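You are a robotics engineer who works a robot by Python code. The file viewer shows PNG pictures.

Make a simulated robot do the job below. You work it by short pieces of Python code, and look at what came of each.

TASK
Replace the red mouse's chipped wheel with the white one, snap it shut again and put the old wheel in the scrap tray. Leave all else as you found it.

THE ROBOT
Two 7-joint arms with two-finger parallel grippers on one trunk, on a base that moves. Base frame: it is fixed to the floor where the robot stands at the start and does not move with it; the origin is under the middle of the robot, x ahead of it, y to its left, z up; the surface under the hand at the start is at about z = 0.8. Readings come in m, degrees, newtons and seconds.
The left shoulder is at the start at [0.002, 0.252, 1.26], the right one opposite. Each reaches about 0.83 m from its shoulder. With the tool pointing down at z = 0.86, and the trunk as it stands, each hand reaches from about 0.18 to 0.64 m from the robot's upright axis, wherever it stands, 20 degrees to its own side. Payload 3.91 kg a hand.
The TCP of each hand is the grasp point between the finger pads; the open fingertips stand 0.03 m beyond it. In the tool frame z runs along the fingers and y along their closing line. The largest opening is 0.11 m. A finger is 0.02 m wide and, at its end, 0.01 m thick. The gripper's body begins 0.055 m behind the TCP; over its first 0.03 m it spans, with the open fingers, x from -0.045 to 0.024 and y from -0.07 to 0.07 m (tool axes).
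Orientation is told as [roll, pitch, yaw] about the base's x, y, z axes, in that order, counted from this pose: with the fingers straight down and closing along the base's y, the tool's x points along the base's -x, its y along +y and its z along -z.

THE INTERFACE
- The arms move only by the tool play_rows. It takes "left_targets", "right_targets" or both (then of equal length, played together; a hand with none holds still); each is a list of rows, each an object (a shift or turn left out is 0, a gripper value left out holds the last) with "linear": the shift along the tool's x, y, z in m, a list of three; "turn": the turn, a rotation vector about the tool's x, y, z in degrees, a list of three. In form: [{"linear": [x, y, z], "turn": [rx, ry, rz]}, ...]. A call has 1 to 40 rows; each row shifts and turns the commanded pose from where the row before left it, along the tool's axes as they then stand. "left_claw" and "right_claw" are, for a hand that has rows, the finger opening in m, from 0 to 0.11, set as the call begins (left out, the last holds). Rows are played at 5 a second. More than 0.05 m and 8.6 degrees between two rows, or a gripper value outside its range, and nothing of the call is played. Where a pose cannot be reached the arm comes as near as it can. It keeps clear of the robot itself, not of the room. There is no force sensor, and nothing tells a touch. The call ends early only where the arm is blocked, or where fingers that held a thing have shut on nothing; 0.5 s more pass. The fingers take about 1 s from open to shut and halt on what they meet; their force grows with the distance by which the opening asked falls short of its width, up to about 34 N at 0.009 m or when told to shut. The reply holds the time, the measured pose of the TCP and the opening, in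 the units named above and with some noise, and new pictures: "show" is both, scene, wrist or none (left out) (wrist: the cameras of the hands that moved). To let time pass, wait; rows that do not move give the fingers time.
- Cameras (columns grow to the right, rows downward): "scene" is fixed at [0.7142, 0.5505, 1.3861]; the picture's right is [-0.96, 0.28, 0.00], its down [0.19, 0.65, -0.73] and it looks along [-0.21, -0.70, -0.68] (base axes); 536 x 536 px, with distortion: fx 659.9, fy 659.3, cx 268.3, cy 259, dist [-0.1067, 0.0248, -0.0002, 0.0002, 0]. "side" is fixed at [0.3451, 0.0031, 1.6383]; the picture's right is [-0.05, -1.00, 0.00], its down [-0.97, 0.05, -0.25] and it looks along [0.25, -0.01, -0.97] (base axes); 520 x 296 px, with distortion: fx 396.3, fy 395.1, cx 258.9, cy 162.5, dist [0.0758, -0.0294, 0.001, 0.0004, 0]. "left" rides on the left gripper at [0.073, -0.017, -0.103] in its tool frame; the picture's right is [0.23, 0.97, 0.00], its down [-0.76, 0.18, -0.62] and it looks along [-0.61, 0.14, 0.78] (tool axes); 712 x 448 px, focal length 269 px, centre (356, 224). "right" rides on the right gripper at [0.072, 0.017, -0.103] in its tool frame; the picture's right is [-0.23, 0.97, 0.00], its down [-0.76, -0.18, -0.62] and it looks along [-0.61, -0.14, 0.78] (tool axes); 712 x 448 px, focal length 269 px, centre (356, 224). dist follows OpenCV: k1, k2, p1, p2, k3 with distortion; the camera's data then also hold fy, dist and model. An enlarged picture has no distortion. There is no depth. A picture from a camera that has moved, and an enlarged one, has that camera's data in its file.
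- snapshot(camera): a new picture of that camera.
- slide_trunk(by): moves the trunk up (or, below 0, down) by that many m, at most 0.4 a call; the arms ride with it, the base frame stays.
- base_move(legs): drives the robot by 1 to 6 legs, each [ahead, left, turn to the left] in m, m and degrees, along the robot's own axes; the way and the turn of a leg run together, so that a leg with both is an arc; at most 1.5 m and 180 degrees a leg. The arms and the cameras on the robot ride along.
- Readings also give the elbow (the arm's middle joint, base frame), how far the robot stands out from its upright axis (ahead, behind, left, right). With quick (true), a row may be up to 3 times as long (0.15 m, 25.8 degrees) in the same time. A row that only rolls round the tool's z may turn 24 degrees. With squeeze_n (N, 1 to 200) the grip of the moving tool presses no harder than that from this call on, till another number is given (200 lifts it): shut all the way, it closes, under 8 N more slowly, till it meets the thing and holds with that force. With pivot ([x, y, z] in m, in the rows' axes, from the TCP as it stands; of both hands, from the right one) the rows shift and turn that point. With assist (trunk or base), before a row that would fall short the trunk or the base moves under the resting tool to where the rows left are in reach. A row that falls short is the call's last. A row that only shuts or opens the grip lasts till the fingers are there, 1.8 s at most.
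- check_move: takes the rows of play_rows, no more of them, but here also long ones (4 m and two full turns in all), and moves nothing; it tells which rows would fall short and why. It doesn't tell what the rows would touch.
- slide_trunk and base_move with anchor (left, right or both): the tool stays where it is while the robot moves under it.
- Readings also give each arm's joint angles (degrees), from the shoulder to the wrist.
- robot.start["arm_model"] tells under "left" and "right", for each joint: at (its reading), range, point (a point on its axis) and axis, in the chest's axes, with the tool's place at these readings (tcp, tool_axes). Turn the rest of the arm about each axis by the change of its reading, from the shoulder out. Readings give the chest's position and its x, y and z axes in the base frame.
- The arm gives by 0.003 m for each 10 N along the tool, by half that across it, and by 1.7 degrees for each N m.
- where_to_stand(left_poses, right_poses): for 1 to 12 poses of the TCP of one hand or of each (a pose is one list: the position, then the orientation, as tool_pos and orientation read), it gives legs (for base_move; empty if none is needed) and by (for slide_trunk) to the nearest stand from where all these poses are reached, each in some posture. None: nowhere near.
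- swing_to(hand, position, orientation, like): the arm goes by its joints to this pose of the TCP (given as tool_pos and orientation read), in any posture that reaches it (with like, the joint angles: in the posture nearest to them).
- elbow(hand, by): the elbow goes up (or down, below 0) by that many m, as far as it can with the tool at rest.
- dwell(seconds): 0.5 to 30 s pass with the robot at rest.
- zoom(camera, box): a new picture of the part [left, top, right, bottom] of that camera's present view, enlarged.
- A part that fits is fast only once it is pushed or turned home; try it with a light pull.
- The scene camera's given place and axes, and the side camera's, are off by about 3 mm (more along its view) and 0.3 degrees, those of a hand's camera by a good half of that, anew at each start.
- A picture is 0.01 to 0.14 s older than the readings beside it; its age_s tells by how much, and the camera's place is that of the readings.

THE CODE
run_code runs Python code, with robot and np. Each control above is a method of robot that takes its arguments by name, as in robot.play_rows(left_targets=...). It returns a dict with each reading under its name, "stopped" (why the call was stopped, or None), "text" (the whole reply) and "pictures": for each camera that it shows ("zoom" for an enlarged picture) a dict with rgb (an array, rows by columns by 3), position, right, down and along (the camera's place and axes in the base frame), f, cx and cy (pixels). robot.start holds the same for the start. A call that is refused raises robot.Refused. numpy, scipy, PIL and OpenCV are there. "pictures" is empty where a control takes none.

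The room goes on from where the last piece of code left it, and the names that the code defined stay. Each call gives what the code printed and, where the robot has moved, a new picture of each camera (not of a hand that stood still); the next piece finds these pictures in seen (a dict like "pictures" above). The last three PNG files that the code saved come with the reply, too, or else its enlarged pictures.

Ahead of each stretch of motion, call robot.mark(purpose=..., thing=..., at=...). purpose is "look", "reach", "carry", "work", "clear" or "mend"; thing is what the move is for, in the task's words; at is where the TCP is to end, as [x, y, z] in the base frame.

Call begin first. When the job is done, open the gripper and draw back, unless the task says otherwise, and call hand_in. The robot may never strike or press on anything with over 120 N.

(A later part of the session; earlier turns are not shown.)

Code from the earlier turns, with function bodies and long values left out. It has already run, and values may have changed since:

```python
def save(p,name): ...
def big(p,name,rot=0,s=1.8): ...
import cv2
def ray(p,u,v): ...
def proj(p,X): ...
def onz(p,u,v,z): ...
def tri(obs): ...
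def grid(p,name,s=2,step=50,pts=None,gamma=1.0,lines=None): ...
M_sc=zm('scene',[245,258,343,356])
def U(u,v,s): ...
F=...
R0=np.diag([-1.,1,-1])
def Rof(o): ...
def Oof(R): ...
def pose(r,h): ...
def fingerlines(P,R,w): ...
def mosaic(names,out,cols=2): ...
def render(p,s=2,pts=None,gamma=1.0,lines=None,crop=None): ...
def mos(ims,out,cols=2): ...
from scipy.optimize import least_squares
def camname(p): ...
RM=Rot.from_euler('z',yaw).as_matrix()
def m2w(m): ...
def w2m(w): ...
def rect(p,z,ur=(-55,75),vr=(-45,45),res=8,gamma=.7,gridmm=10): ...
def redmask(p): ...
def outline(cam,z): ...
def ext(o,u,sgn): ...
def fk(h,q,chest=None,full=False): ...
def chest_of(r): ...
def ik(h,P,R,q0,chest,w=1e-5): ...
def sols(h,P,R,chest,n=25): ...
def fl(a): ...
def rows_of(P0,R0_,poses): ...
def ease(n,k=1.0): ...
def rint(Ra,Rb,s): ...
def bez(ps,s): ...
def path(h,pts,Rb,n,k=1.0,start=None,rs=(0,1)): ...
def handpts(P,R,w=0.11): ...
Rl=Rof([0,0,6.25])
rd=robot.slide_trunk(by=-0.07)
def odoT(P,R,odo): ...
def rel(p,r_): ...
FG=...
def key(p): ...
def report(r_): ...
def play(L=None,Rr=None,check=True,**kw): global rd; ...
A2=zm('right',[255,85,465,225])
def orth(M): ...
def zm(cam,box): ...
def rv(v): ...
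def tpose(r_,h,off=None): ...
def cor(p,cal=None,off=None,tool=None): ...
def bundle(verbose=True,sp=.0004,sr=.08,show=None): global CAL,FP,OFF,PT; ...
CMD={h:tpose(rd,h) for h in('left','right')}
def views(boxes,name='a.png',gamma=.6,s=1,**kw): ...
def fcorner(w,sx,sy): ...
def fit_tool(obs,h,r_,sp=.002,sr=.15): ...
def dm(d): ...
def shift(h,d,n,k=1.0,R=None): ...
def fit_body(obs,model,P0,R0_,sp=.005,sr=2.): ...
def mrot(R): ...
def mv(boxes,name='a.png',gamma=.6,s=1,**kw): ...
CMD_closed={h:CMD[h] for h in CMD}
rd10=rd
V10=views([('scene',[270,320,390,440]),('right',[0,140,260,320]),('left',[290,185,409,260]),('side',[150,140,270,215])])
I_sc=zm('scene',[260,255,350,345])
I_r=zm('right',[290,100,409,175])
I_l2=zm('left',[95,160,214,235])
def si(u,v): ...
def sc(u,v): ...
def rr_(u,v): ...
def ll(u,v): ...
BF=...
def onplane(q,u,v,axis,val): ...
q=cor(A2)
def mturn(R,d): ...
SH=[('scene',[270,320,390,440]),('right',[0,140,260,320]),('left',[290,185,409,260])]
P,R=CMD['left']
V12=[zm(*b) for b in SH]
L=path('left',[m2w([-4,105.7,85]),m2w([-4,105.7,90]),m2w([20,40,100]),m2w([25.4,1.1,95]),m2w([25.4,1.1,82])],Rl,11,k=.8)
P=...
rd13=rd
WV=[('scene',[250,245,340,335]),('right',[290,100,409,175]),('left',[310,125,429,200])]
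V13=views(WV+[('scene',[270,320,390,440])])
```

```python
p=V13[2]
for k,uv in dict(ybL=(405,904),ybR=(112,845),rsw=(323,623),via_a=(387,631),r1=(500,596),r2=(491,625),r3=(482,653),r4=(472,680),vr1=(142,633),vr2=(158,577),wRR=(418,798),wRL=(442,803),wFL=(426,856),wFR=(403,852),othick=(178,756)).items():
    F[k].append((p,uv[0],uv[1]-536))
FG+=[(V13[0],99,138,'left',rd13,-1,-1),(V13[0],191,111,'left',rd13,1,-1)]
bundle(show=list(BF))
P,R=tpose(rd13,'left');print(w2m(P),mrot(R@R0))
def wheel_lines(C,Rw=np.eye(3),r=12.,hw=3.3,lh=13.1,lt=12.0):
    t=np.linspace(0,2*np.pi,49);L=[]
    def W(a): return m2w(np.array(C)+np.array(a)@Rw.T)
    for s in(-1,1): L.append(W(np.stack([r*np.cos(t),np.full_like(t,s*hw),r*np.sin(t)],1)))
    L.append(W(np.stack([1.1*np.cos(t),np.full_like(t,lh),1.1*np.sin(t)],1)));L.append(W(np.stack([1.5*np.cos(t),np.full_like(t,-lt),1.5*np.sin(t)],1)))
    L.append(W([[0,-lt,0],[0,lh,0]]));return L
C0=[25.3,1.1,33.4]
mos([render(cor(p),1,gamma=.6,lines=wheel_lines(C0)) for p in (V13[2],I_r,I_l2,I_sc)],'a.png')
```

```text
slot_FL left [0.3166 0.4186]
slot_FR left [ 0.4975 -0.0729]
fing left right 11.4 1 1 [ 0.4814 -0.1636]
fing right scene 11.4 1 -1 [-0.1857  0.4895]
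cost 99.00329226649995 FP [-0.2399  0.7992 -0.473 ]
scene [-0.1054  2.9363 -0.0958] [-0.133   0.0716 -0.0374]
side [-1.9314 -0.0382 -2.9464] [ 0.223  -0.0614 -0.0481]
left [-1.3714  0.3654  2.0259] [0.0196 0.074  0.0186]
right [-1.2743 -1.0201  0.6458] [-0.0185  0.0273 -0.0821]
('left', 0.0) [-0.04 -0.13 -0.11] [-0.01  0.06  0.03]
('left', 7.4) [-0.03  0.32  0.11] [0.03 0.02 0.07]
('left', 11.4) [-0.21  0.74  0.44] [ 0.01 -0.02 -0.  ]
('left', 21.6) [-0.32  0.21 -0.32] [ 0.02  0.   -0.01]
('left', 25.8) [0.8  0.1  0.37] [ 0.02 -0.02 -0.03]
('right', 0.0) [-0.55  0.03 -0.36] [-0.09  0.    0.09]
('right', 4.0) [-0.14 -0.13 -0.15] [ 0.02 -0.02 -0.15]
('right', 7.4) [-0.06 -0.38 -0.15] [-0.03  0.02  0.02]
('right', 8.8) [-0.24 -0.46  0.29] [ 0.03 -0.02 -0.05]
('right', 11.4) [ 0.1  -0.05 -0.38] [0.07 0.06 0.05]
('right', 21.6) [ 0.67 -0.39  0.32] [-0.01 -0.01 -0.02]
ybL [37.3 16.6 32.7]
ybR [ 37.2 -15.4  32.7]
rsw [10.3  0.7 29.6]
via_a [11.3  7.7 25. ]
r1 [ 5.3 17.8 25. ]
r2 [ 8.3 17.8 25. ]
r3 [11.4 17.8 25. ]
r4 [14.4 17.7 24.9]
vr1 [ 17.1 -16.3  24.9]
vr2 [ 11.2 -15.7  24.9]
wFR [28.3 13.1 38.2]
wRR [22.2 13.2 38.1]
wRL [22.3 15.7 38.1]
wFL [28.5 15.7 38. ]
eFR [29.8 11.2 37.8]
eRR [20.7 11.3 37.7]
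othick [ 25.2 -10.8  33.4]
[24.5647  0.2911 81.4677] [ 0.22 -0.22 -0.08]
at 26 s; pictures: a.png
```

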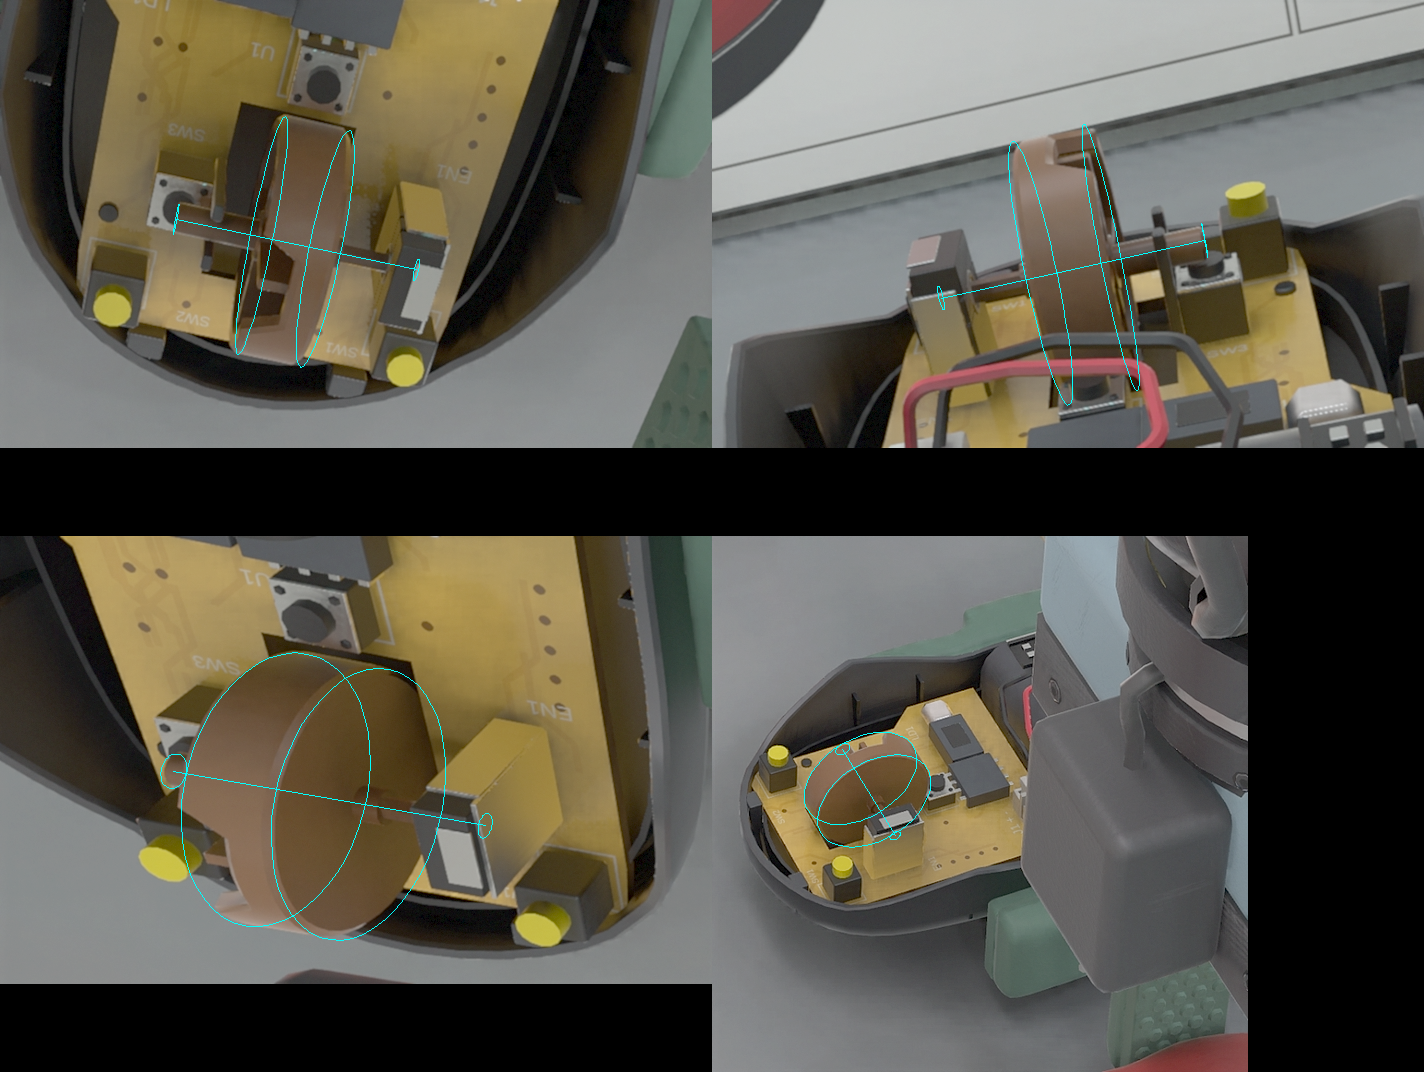

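```python
def wheel_lines(C,Rw=np.eye(3),r=11.6,hw=3.5,lh=13.5,lt=11.5):
    t=np.linspace(0,2*np.pi,49);L=[]
    def W(a): return m2w(np.array(C)+np.array(a)@Rw.T)
    for s in(-1,1): L.append(W(np.stack([r*np.cos(t),np.full_like(t,s*hw),r*np.sin(t)],1)))
    L.append(W(np.stack([1.1*np.cos(t),np.full_like(t,lh),1.1*np.sin(t)],1)));L.append(W(np.stack([1.5*np.cos(t),np.full_like(t,-lt),1.5*np.sin(t)],1)))
    L.append(W([[0,-lt,0],[0,lh,0]]));return L
CMD['left']=tpose(rd13,'left')
Rw=mturn(Rl,[0,0,-0.15])
play(path('left',[m2w([25.2,0.7,70.2])],Rw,5),left_claw=0.016)
rd14=rd
WV=[('right',[290,95,409,170]),('left',[300,135,419,210]),('scene',[250,245,340,335])]
def look():
    ps=[zm(*b) for b in WV]
    render(ps[0],2,gamma=.55).save('a.png');render(ps[1],2,gamma=.55).save('b.png');return ps
V14=look()
```

```text
t 27.1 stopped None
left m [25.9  1.6 68.7] err [ 0.7  0.9 -1.5] rot [-0.1  0.6  0.2] w 0.0159 q [87.9, 1.4, -69.0, 65.3, 59.1, -96.4, 63.9] elb [-131.  267.  239.]
right m [-17.1   1.4  16.8] err [-1.2  0.1  0. ] rot [-0.18  0.09  0.15] w 0.0589 q [33.5, 10.1, -55.4, 91.6, -76.0, -48.2, -89.6] elb [-416. -224.   50.]
chest [0.0355, 0.0696, 1.1806] ["left joints allow a turn about the tool's z of: [240.0, -130.0]"]
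at 27 s; pictures: scene, left, side, a.png, b.png
```

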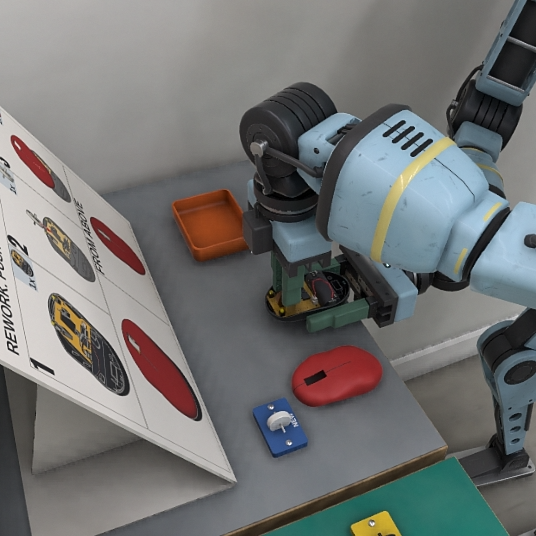

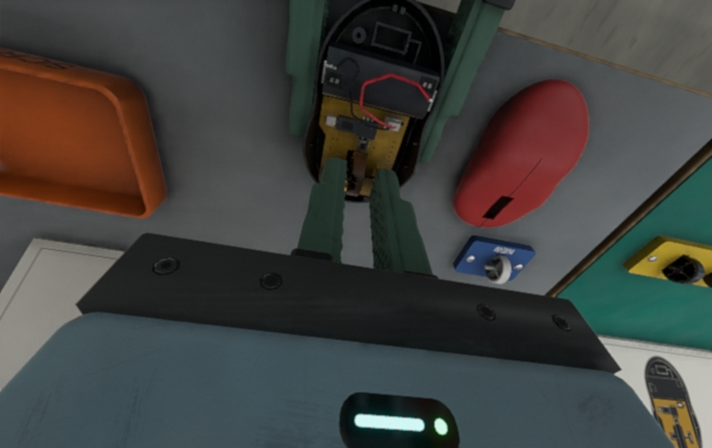

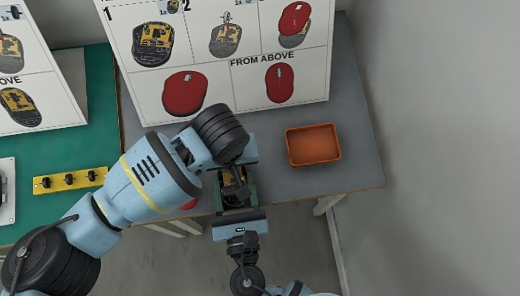

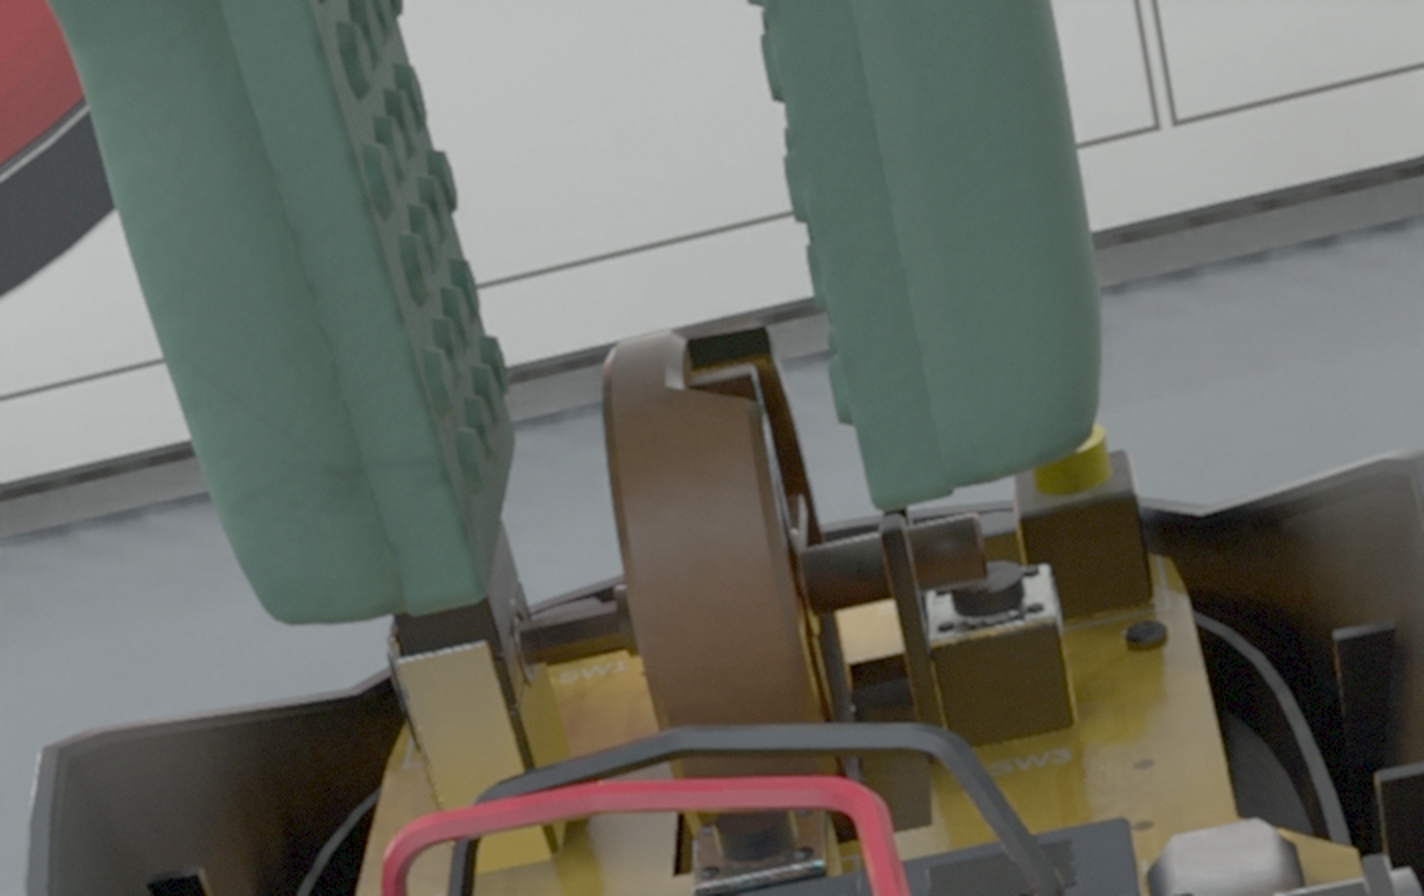

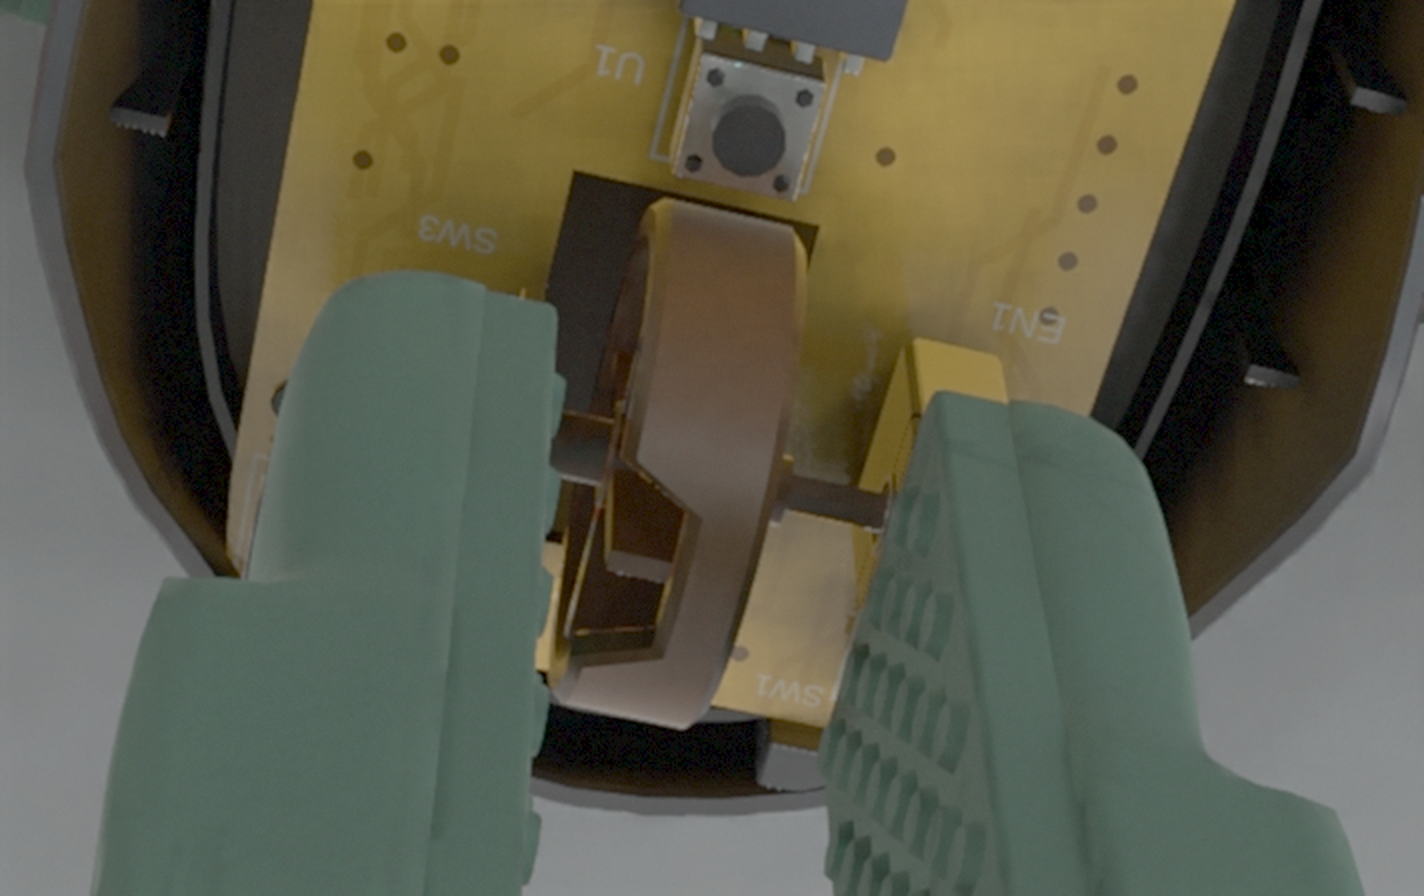

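```python
RT=tpose(rd10,'right')
VIAS=['via_a','r1','r2','r3','r4','vr1','vr2']
def blob(p,uv,rad=16):
    g=np.asarray(p['rgb']).astype(np.float32)[...,1]
    g=np.log(cv2.GaussianBlur(g,(0,0),2.5)+3)-np.log(cv2.GaussianBlur(g,(0,0),7)+3)
    u,v=np.round(uv).astype(int)
    if u<rad+1 or v<rad+1 or u>g.shape[1]-rad-2 or v>g.shape[0]-rad-2: return None
    w=g[v-rad:v+rad+1,u-rad:u+rad+1];j,i=np.unravel_index(np.argmin(w),w.shape)
    if i in(0,2*rad) or j in(0,2*rad) or w[j,i]>-0.08: return None
    du=0.5*(w[j,i-1]-w[j,i+1])/(w[j,i-1]-2*w[j,i]+w[j,i+1]);dv=0.5*(w[j-1,i]-w[j+1,i])/(w[j-1,i]-2*w[j,i]+w[j+1,i])
    return np.array([u-rad+i+du,v-rad+j+dv])
def left_pose(pl,r_,pr=None,fobs=(),lobs=None,sr=.12,rad=16,verbose=True):
    P,R=pose(r_,'left');w=r_['left_gripper_width']
    qr=cor(pr,tool=RT) if pr else None
    def solve(lo):
        def f(x):
            T=(P+x[:3],rv(x[3:])@R);q=cor(pl,tool=T);r=[]
            for k,uv in lo.items(): r+=list((proj(q,PT[k])-uv)/q['f']*.17/.00007)
            for uv,sx,sy in fobs: r+=list((proj(qr,T[0]+T[1]@fcorner(w,sx,sy))-U(*uv,2))/qr['f']*.15/.00015)
            return np.r_[r,x[:3]/.002,x[3:]/np.radians(sr)]
        s=least_squares(f,np.zeros(6),x_scale=.001,loss='soft_l1');return (P+s.x[:3],rv(s.x[3:])@R),s.cost
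    T=(P,R)
    if lobs is None:
        for rr in (rad,7):
            q=cor(pl,tool=T);lo={k:blob(pl,proj(q,PT[k]),rr) for k in VIAS};lo={k:v for k,v in lo.items() if v is not None};T,c=solve(lo)
    else: lo=lobs;T,c=solve(lo)
    if verbose: print('left tool',w2m(T[0]).round(2),mrot(T[1]@R0),'cost',round(c,1),len(lo))
    return T
T14=left_pose(V14[1],rd14)
T14=left_pose(V14[1],rd14,V14[0],[((485,601),1,1),((516,436),-1,1),((874,510),1,-1)])
q=cor(V14[1],tool=T14)
for sx,sy in((1,1),(1,-1)): print((proj(q,T14[0]+T14[1]@fcorner(.0159,sx,sy))+.5)*2-.5)
```

```text
left tool [25.74  1.91 68.72] [-0.09  0.6   0.02] cost 0.6 7
left tool [25.67  1.88 68.89] [-0.09  0.59  0.01] cost 3.9 7
[937.9705 387.63  ]
[554.5492 305.2413]
at 27 s; pictures: none, as the robot has not moved
```

```python
LOG=[]
CMD['left']=(T14[0],CMD['left'][1])
play(shift('left',[-0.3,-1.2,0],1),left_claw=0.0,check=False)
rd15=rd;V15=look();T15=left_pose(V15[1],rd15)
```

```text
t 27.9 stopped None
left m [25.4  0.5 70.2] err [ 0.  -0.2  1.3] rot [0.  0.5 0.2] w 0.006 q [88.0, 1.2, -69.0, 65.3, 59.1, -96.4, 63.9] elb [-130.  268.  240.]
right m [-17.2   1.2  17.3] err [-1.3 -0.1  0.5] rot [-0.3   0.02 -0.05] w 0.0589 q [33.5, 10.1, -55.4, 91.7, -76.1, -48.3, -89.5] elb [-416. -224.   50.]
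chest [0.0354, 0.0696, 1.1807] ["left joints allow a turn about the tool's z of: [240.0, -130.0]"]
left tool [25.3   0.72 68.94] [0.01 0.5  0.02] cost 0.8 7
at 28 s; pictures: scene, right, left, side, a.png, b.png
```

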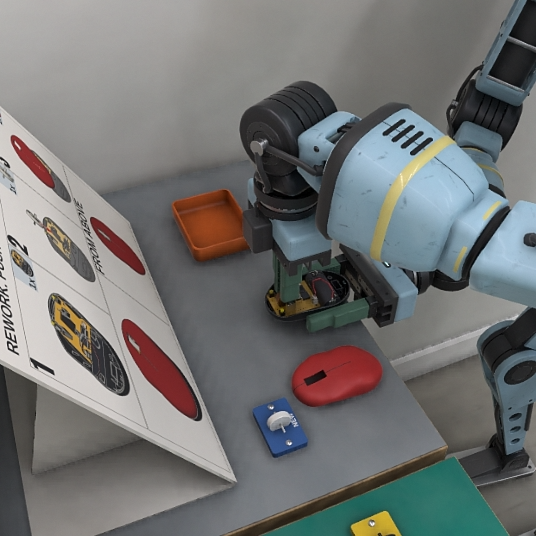

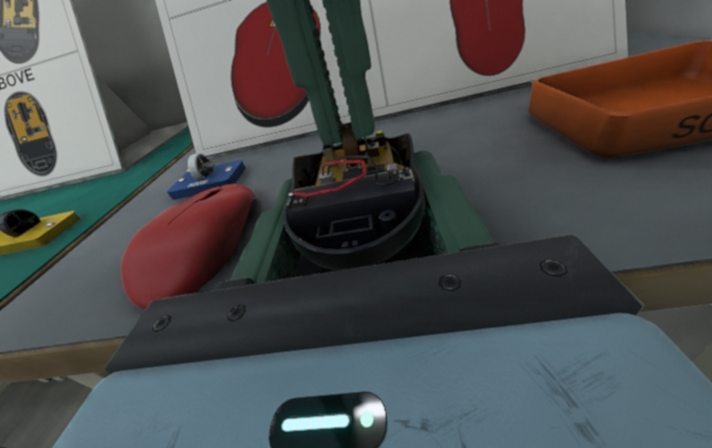

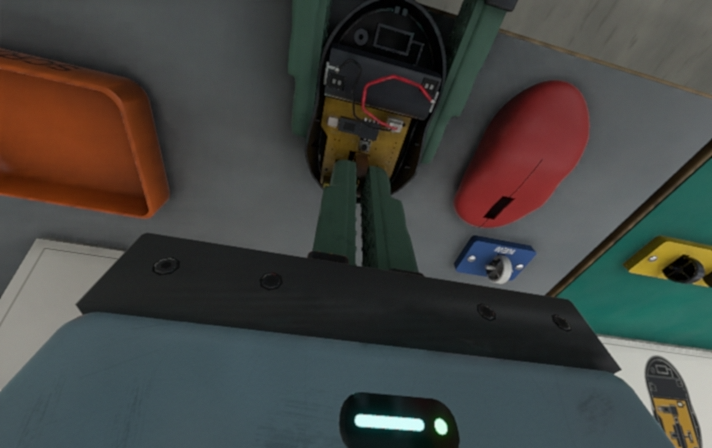

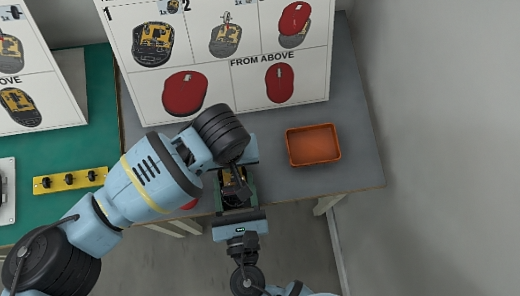

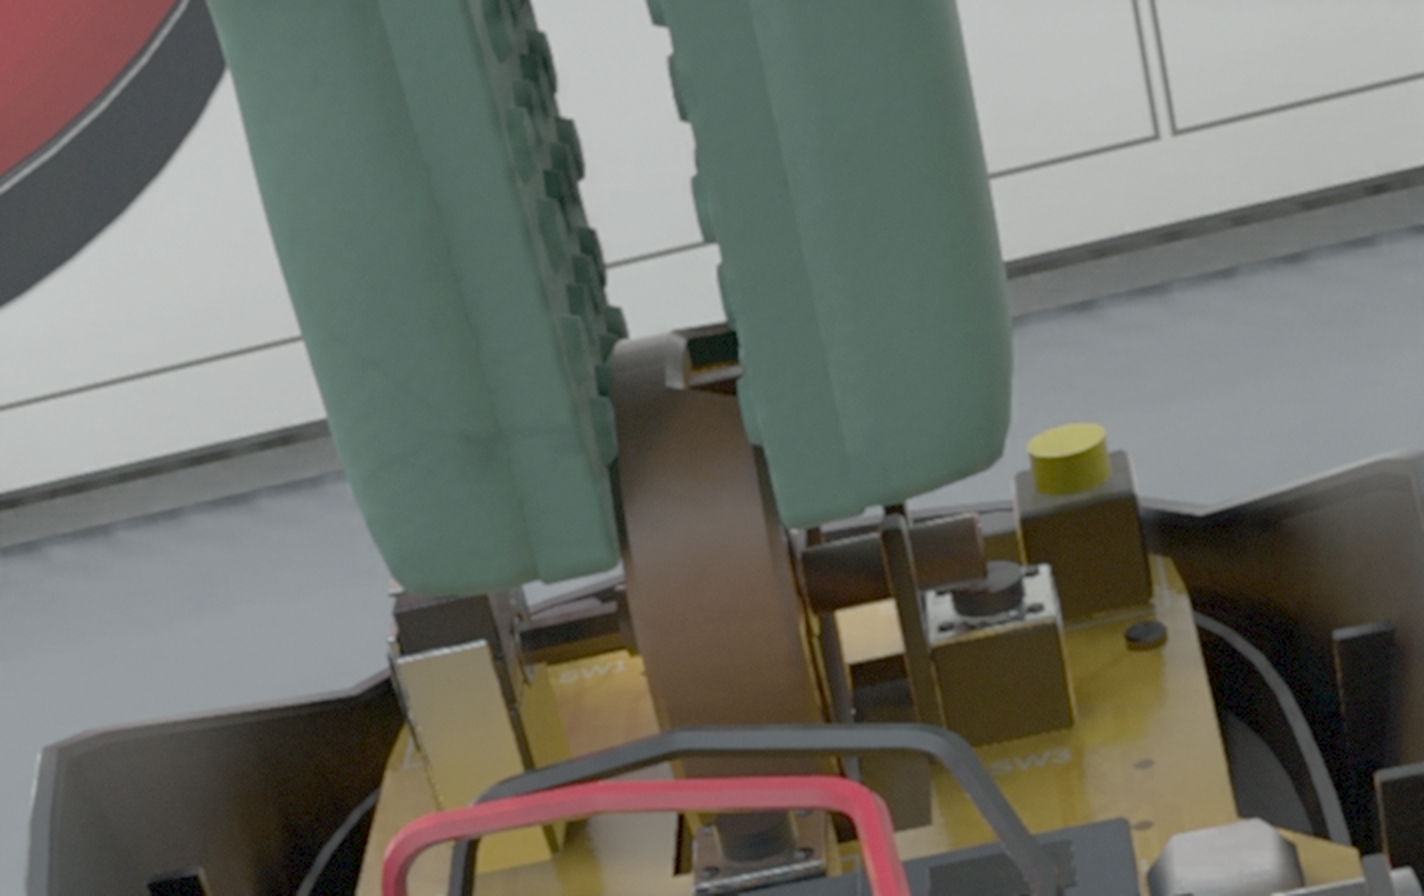

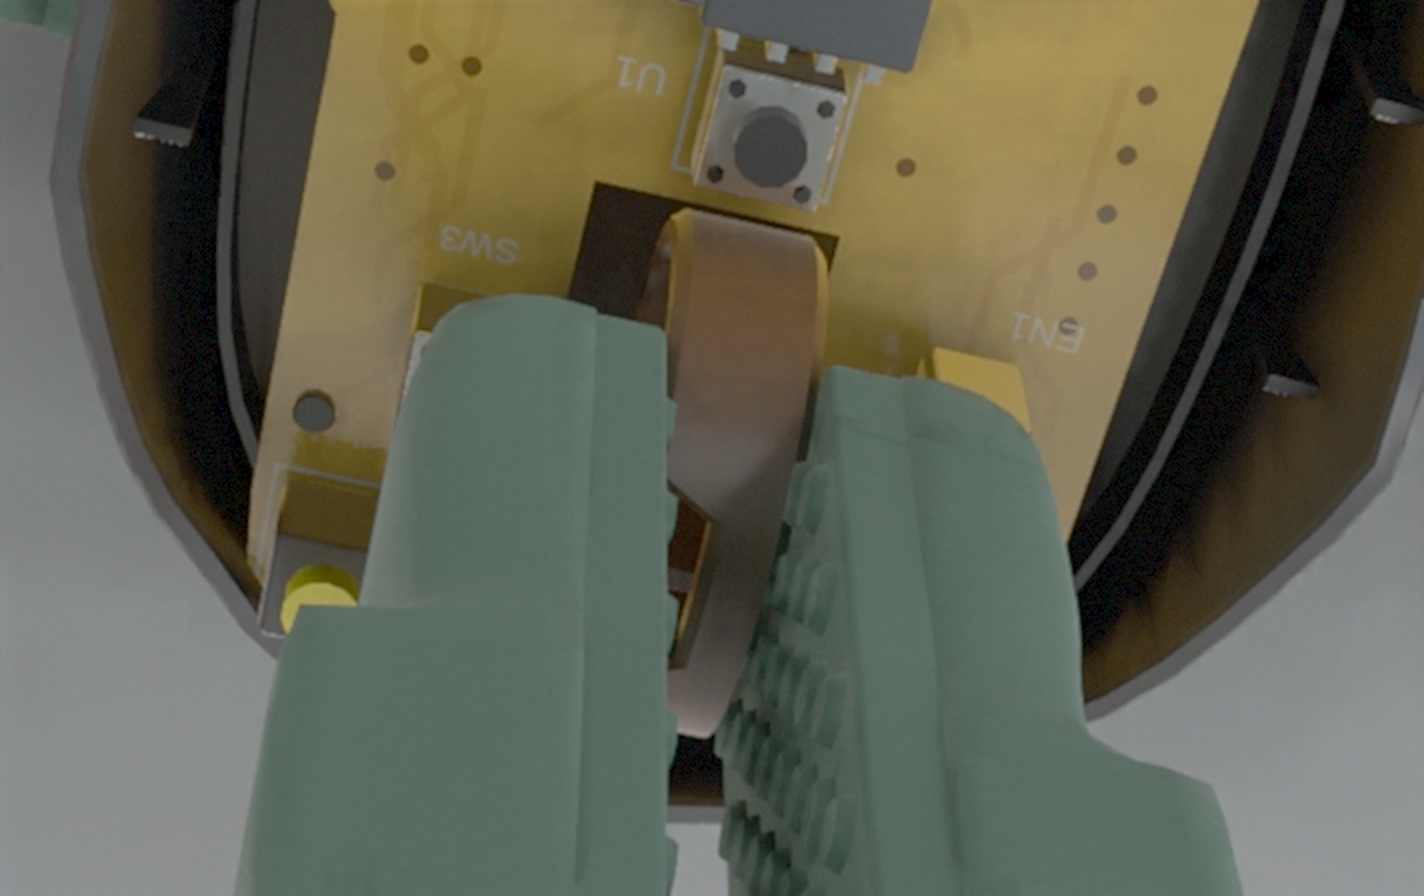

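```python
robot.mark(purpose='work',thing="chipped wheel",at=fl(CMD['left'][0]+dm([0,-3.6,0])))
play(shift('left',[0,-3.6,0],4,k=.5),check=False)
rd16=rd;V16=look();T16=left_pose(V16[1],rd16)
```

```text
t 28.9 stopped None
left m [25.6 -3.7 70.1] err [ 0.3 -0.8  1.2] rot [0.  0.6 0.2] w 0.006 q [88.2, 0.5, -69.0, 64.3, 59.0, -96.4, 63.8] elb [-131.  260.  242.]
right m [-17.    1.   16.9] err [-1.1 -0.3  0.1] rot [-0.18  0.08 -0.15] w 0.0589 q [33.5, 10.1, -55.4, 91.6, -76.1, -48.3, -89.5] elb [-416. -224.   50.]
chest [0.0355, 0.0695, 1.1807] ["left joints allow a turn about the tool's z of: [240.0, -130.0]"]
left tool [25.26 -2.94 70.  ] [-0.01  0.6   0.08] cost 0.7 7
at 29 s; pictures: scene, right, left, side, a.png, b.png
```

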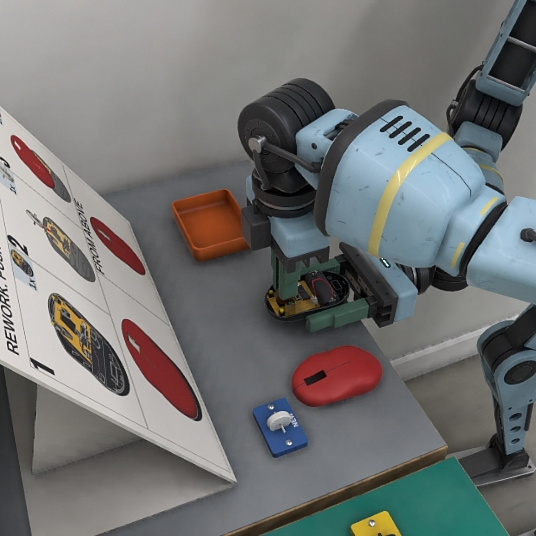

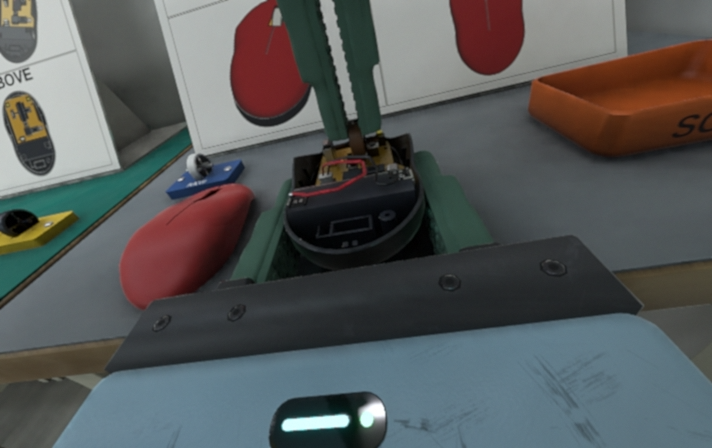

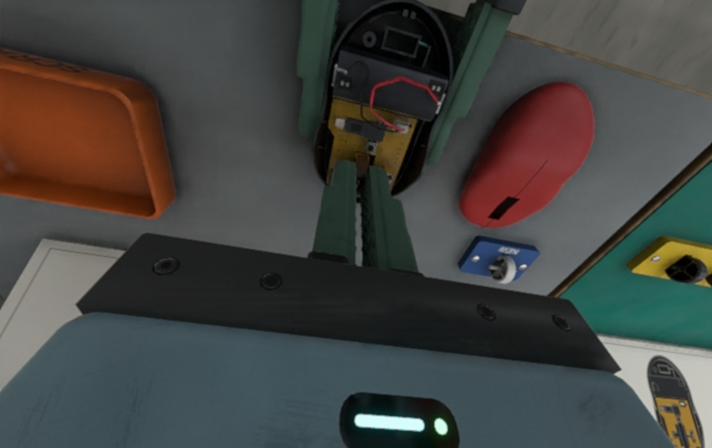

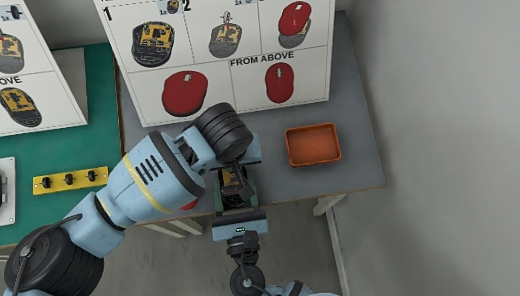

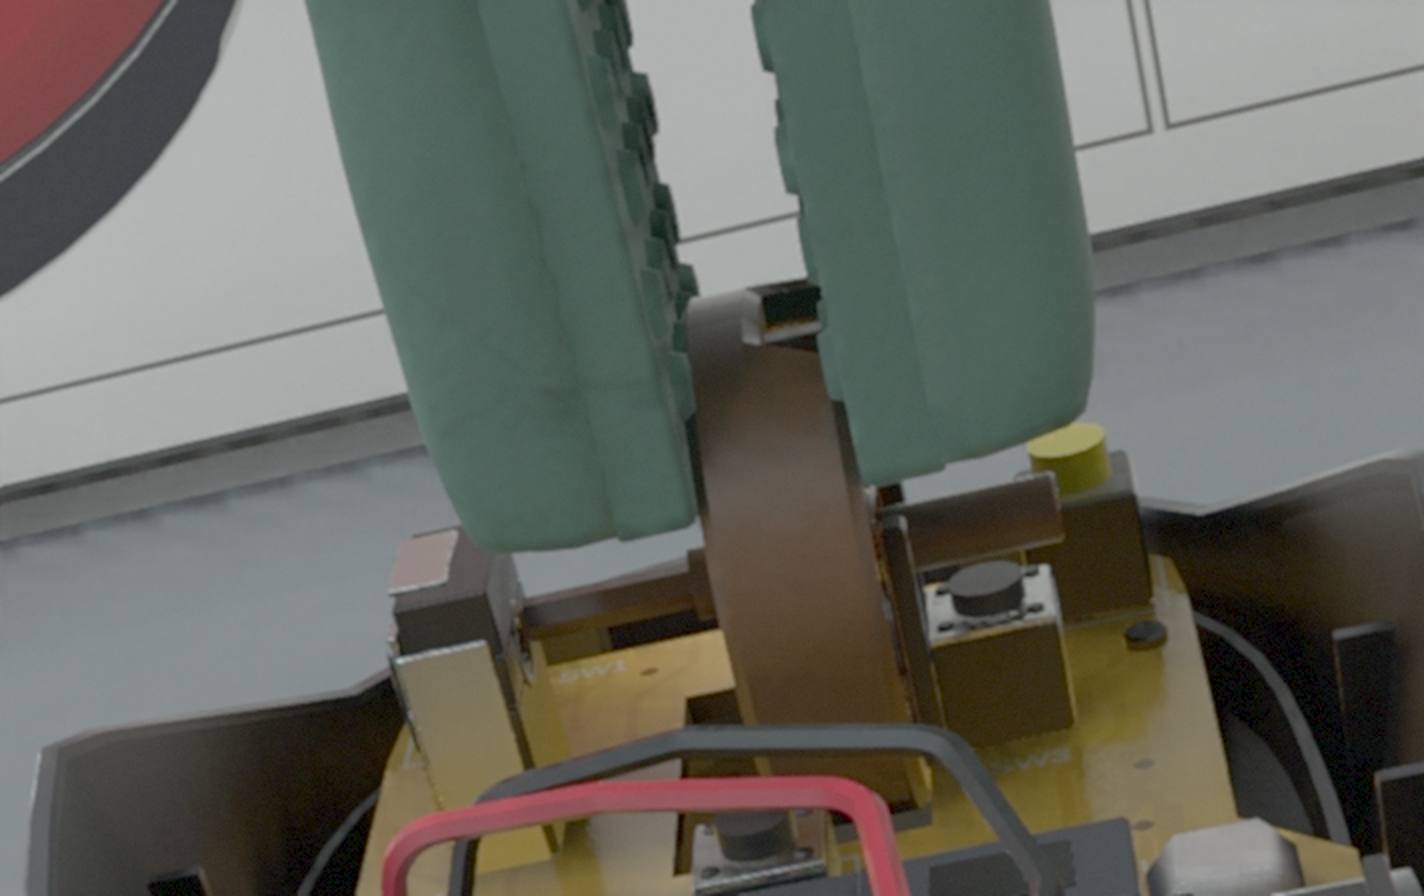

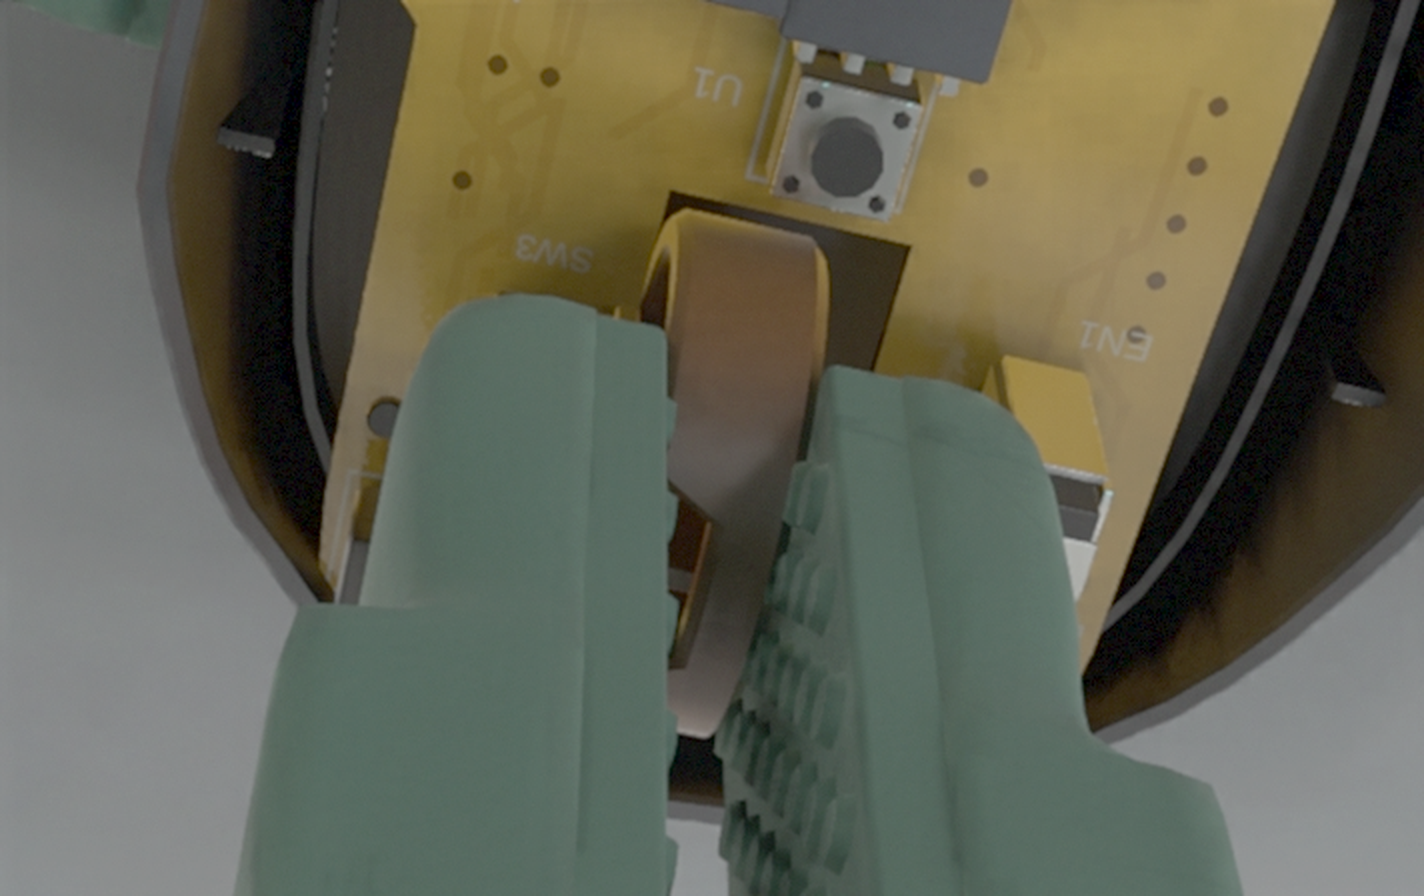

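```python
WH=0.0355
def tray_path(tilt,wm=(42,-162,15.5),yawd=-10):
    d=np.array([0.70,-0.71,0]);ax=np.cross(d,[0,0,1.])
    Rt=mturn(mturn(Rl,[0,0,yawd]),ax*tilt)
    Pt=m2w(wm)-Rt[:,2]*WH
    P0=CMD['left'][0]
    up=[(P0+dm([0,0,z]),CMD['left'][1]) for z in(1.5,4.5,9,16,25)]
    return up+path('left',[P0+dm([0,0,55]),Pt+dm([-12,12,75]),Pt],Rt,11,start=up[-1],k=.7)
for tilt in (20,25,30):
    L=tray_path(tilt);print(tilt,L[-1][1][:,2]@RM,robot.check_move(left_targets=rows_of(*CMD['left'],L))['text'],ik('left',*L[-1],np.array(rd['left_joint angles']),chest_of(rd)))
for P,R in L: print(w2m(P+R[:,2]*WH).round(),end=' ')
```

```text
20 [ 0.2394 -0.2429 -0.94  ] every row is in reach (array([ 88.4755, -18.1779, -73.4873,  42.9019,  49.8508, -69.5448,
        55.7242]), np.float64(2.909979307949879e-06))
25 [ 0.2959 -0.3001 -0.9069] every row is in reach (array([ 86.1   , -13.7949, -74.2492,  51.8519,  45.7368, -67.1504,
        60.2958]), np.float64(1.4997908716312096e-06))
30 [ 0.3501 -0.3551 -0.8668] every row is in reach (array([ 83.836 , -10.3543, -74.7432,  58.6427,  41.1608, -64.3039,
        64.0513]), np.float64(1.2575712745361058e-06))
[25. -3. 35.] [25. -3. 38.] [25. -3. 42.] [25. -3. 49.] [25. -3. 58.] [26. -4. 62.] [27. -9. 67.] [ 28. -21.  73.] [ 28. -40.  76.] [ 29. -64.  77.] [ 30. -92.  73.] [  32. -117.   64.] [  35. -138.   52.] [  37. -152.   38.] [  40. -159.   25.] [  42. -162.   15.]
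at 29 s; pictures: scene, side
```

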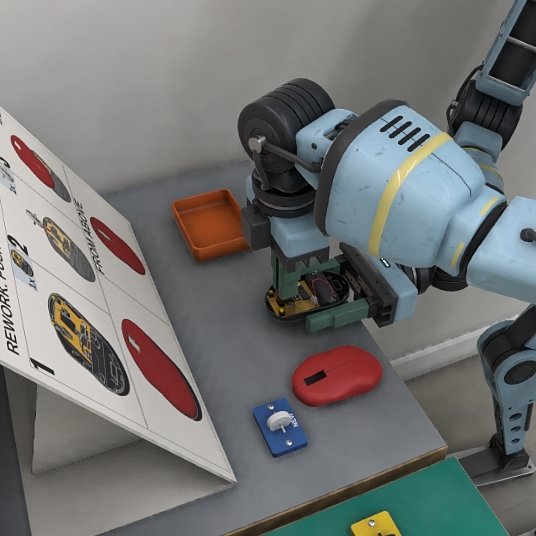

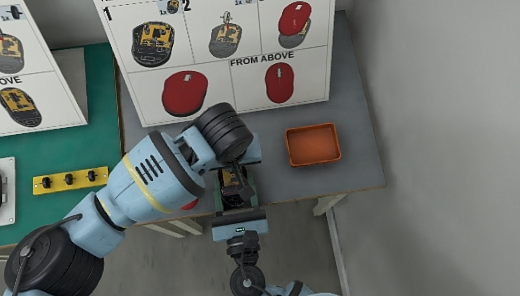

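```python
L=tray_path(22)
robot.mark(purpose='carry',thing="chipped wheel",at=fl(L[-1][0]))
play(L[:5],check=False)
rd17=rd;V17=look()
```

```text
t 30.3 stopped None
left m [25.8 -3.3 94.3] err [ 0.4 -0.3  0.4] rot [-0.1  0.6  0.1] w 0.006 q [89.8, 0.6, -67.6, 65.9, 60.0, -99.0, 64.5] elb [-131.  261.  253.]
right m [-17.1   1.6  16.8] err [-1.2  0.3  0. ] rot [-0.27  0.14  0.25] w 0.0589 q [33.5, 10.1, -55.4, 91.6, -76.0, -48.2, -89.6] elb [-416. -224.   50.]
chest [0.0354, 0.0696, 1.1807] ["left joints allow a turn about the tool's z of: [240.0, -130.0]"]
at 30 s; pictures: scene, right, left, side, a.png, b.png
```

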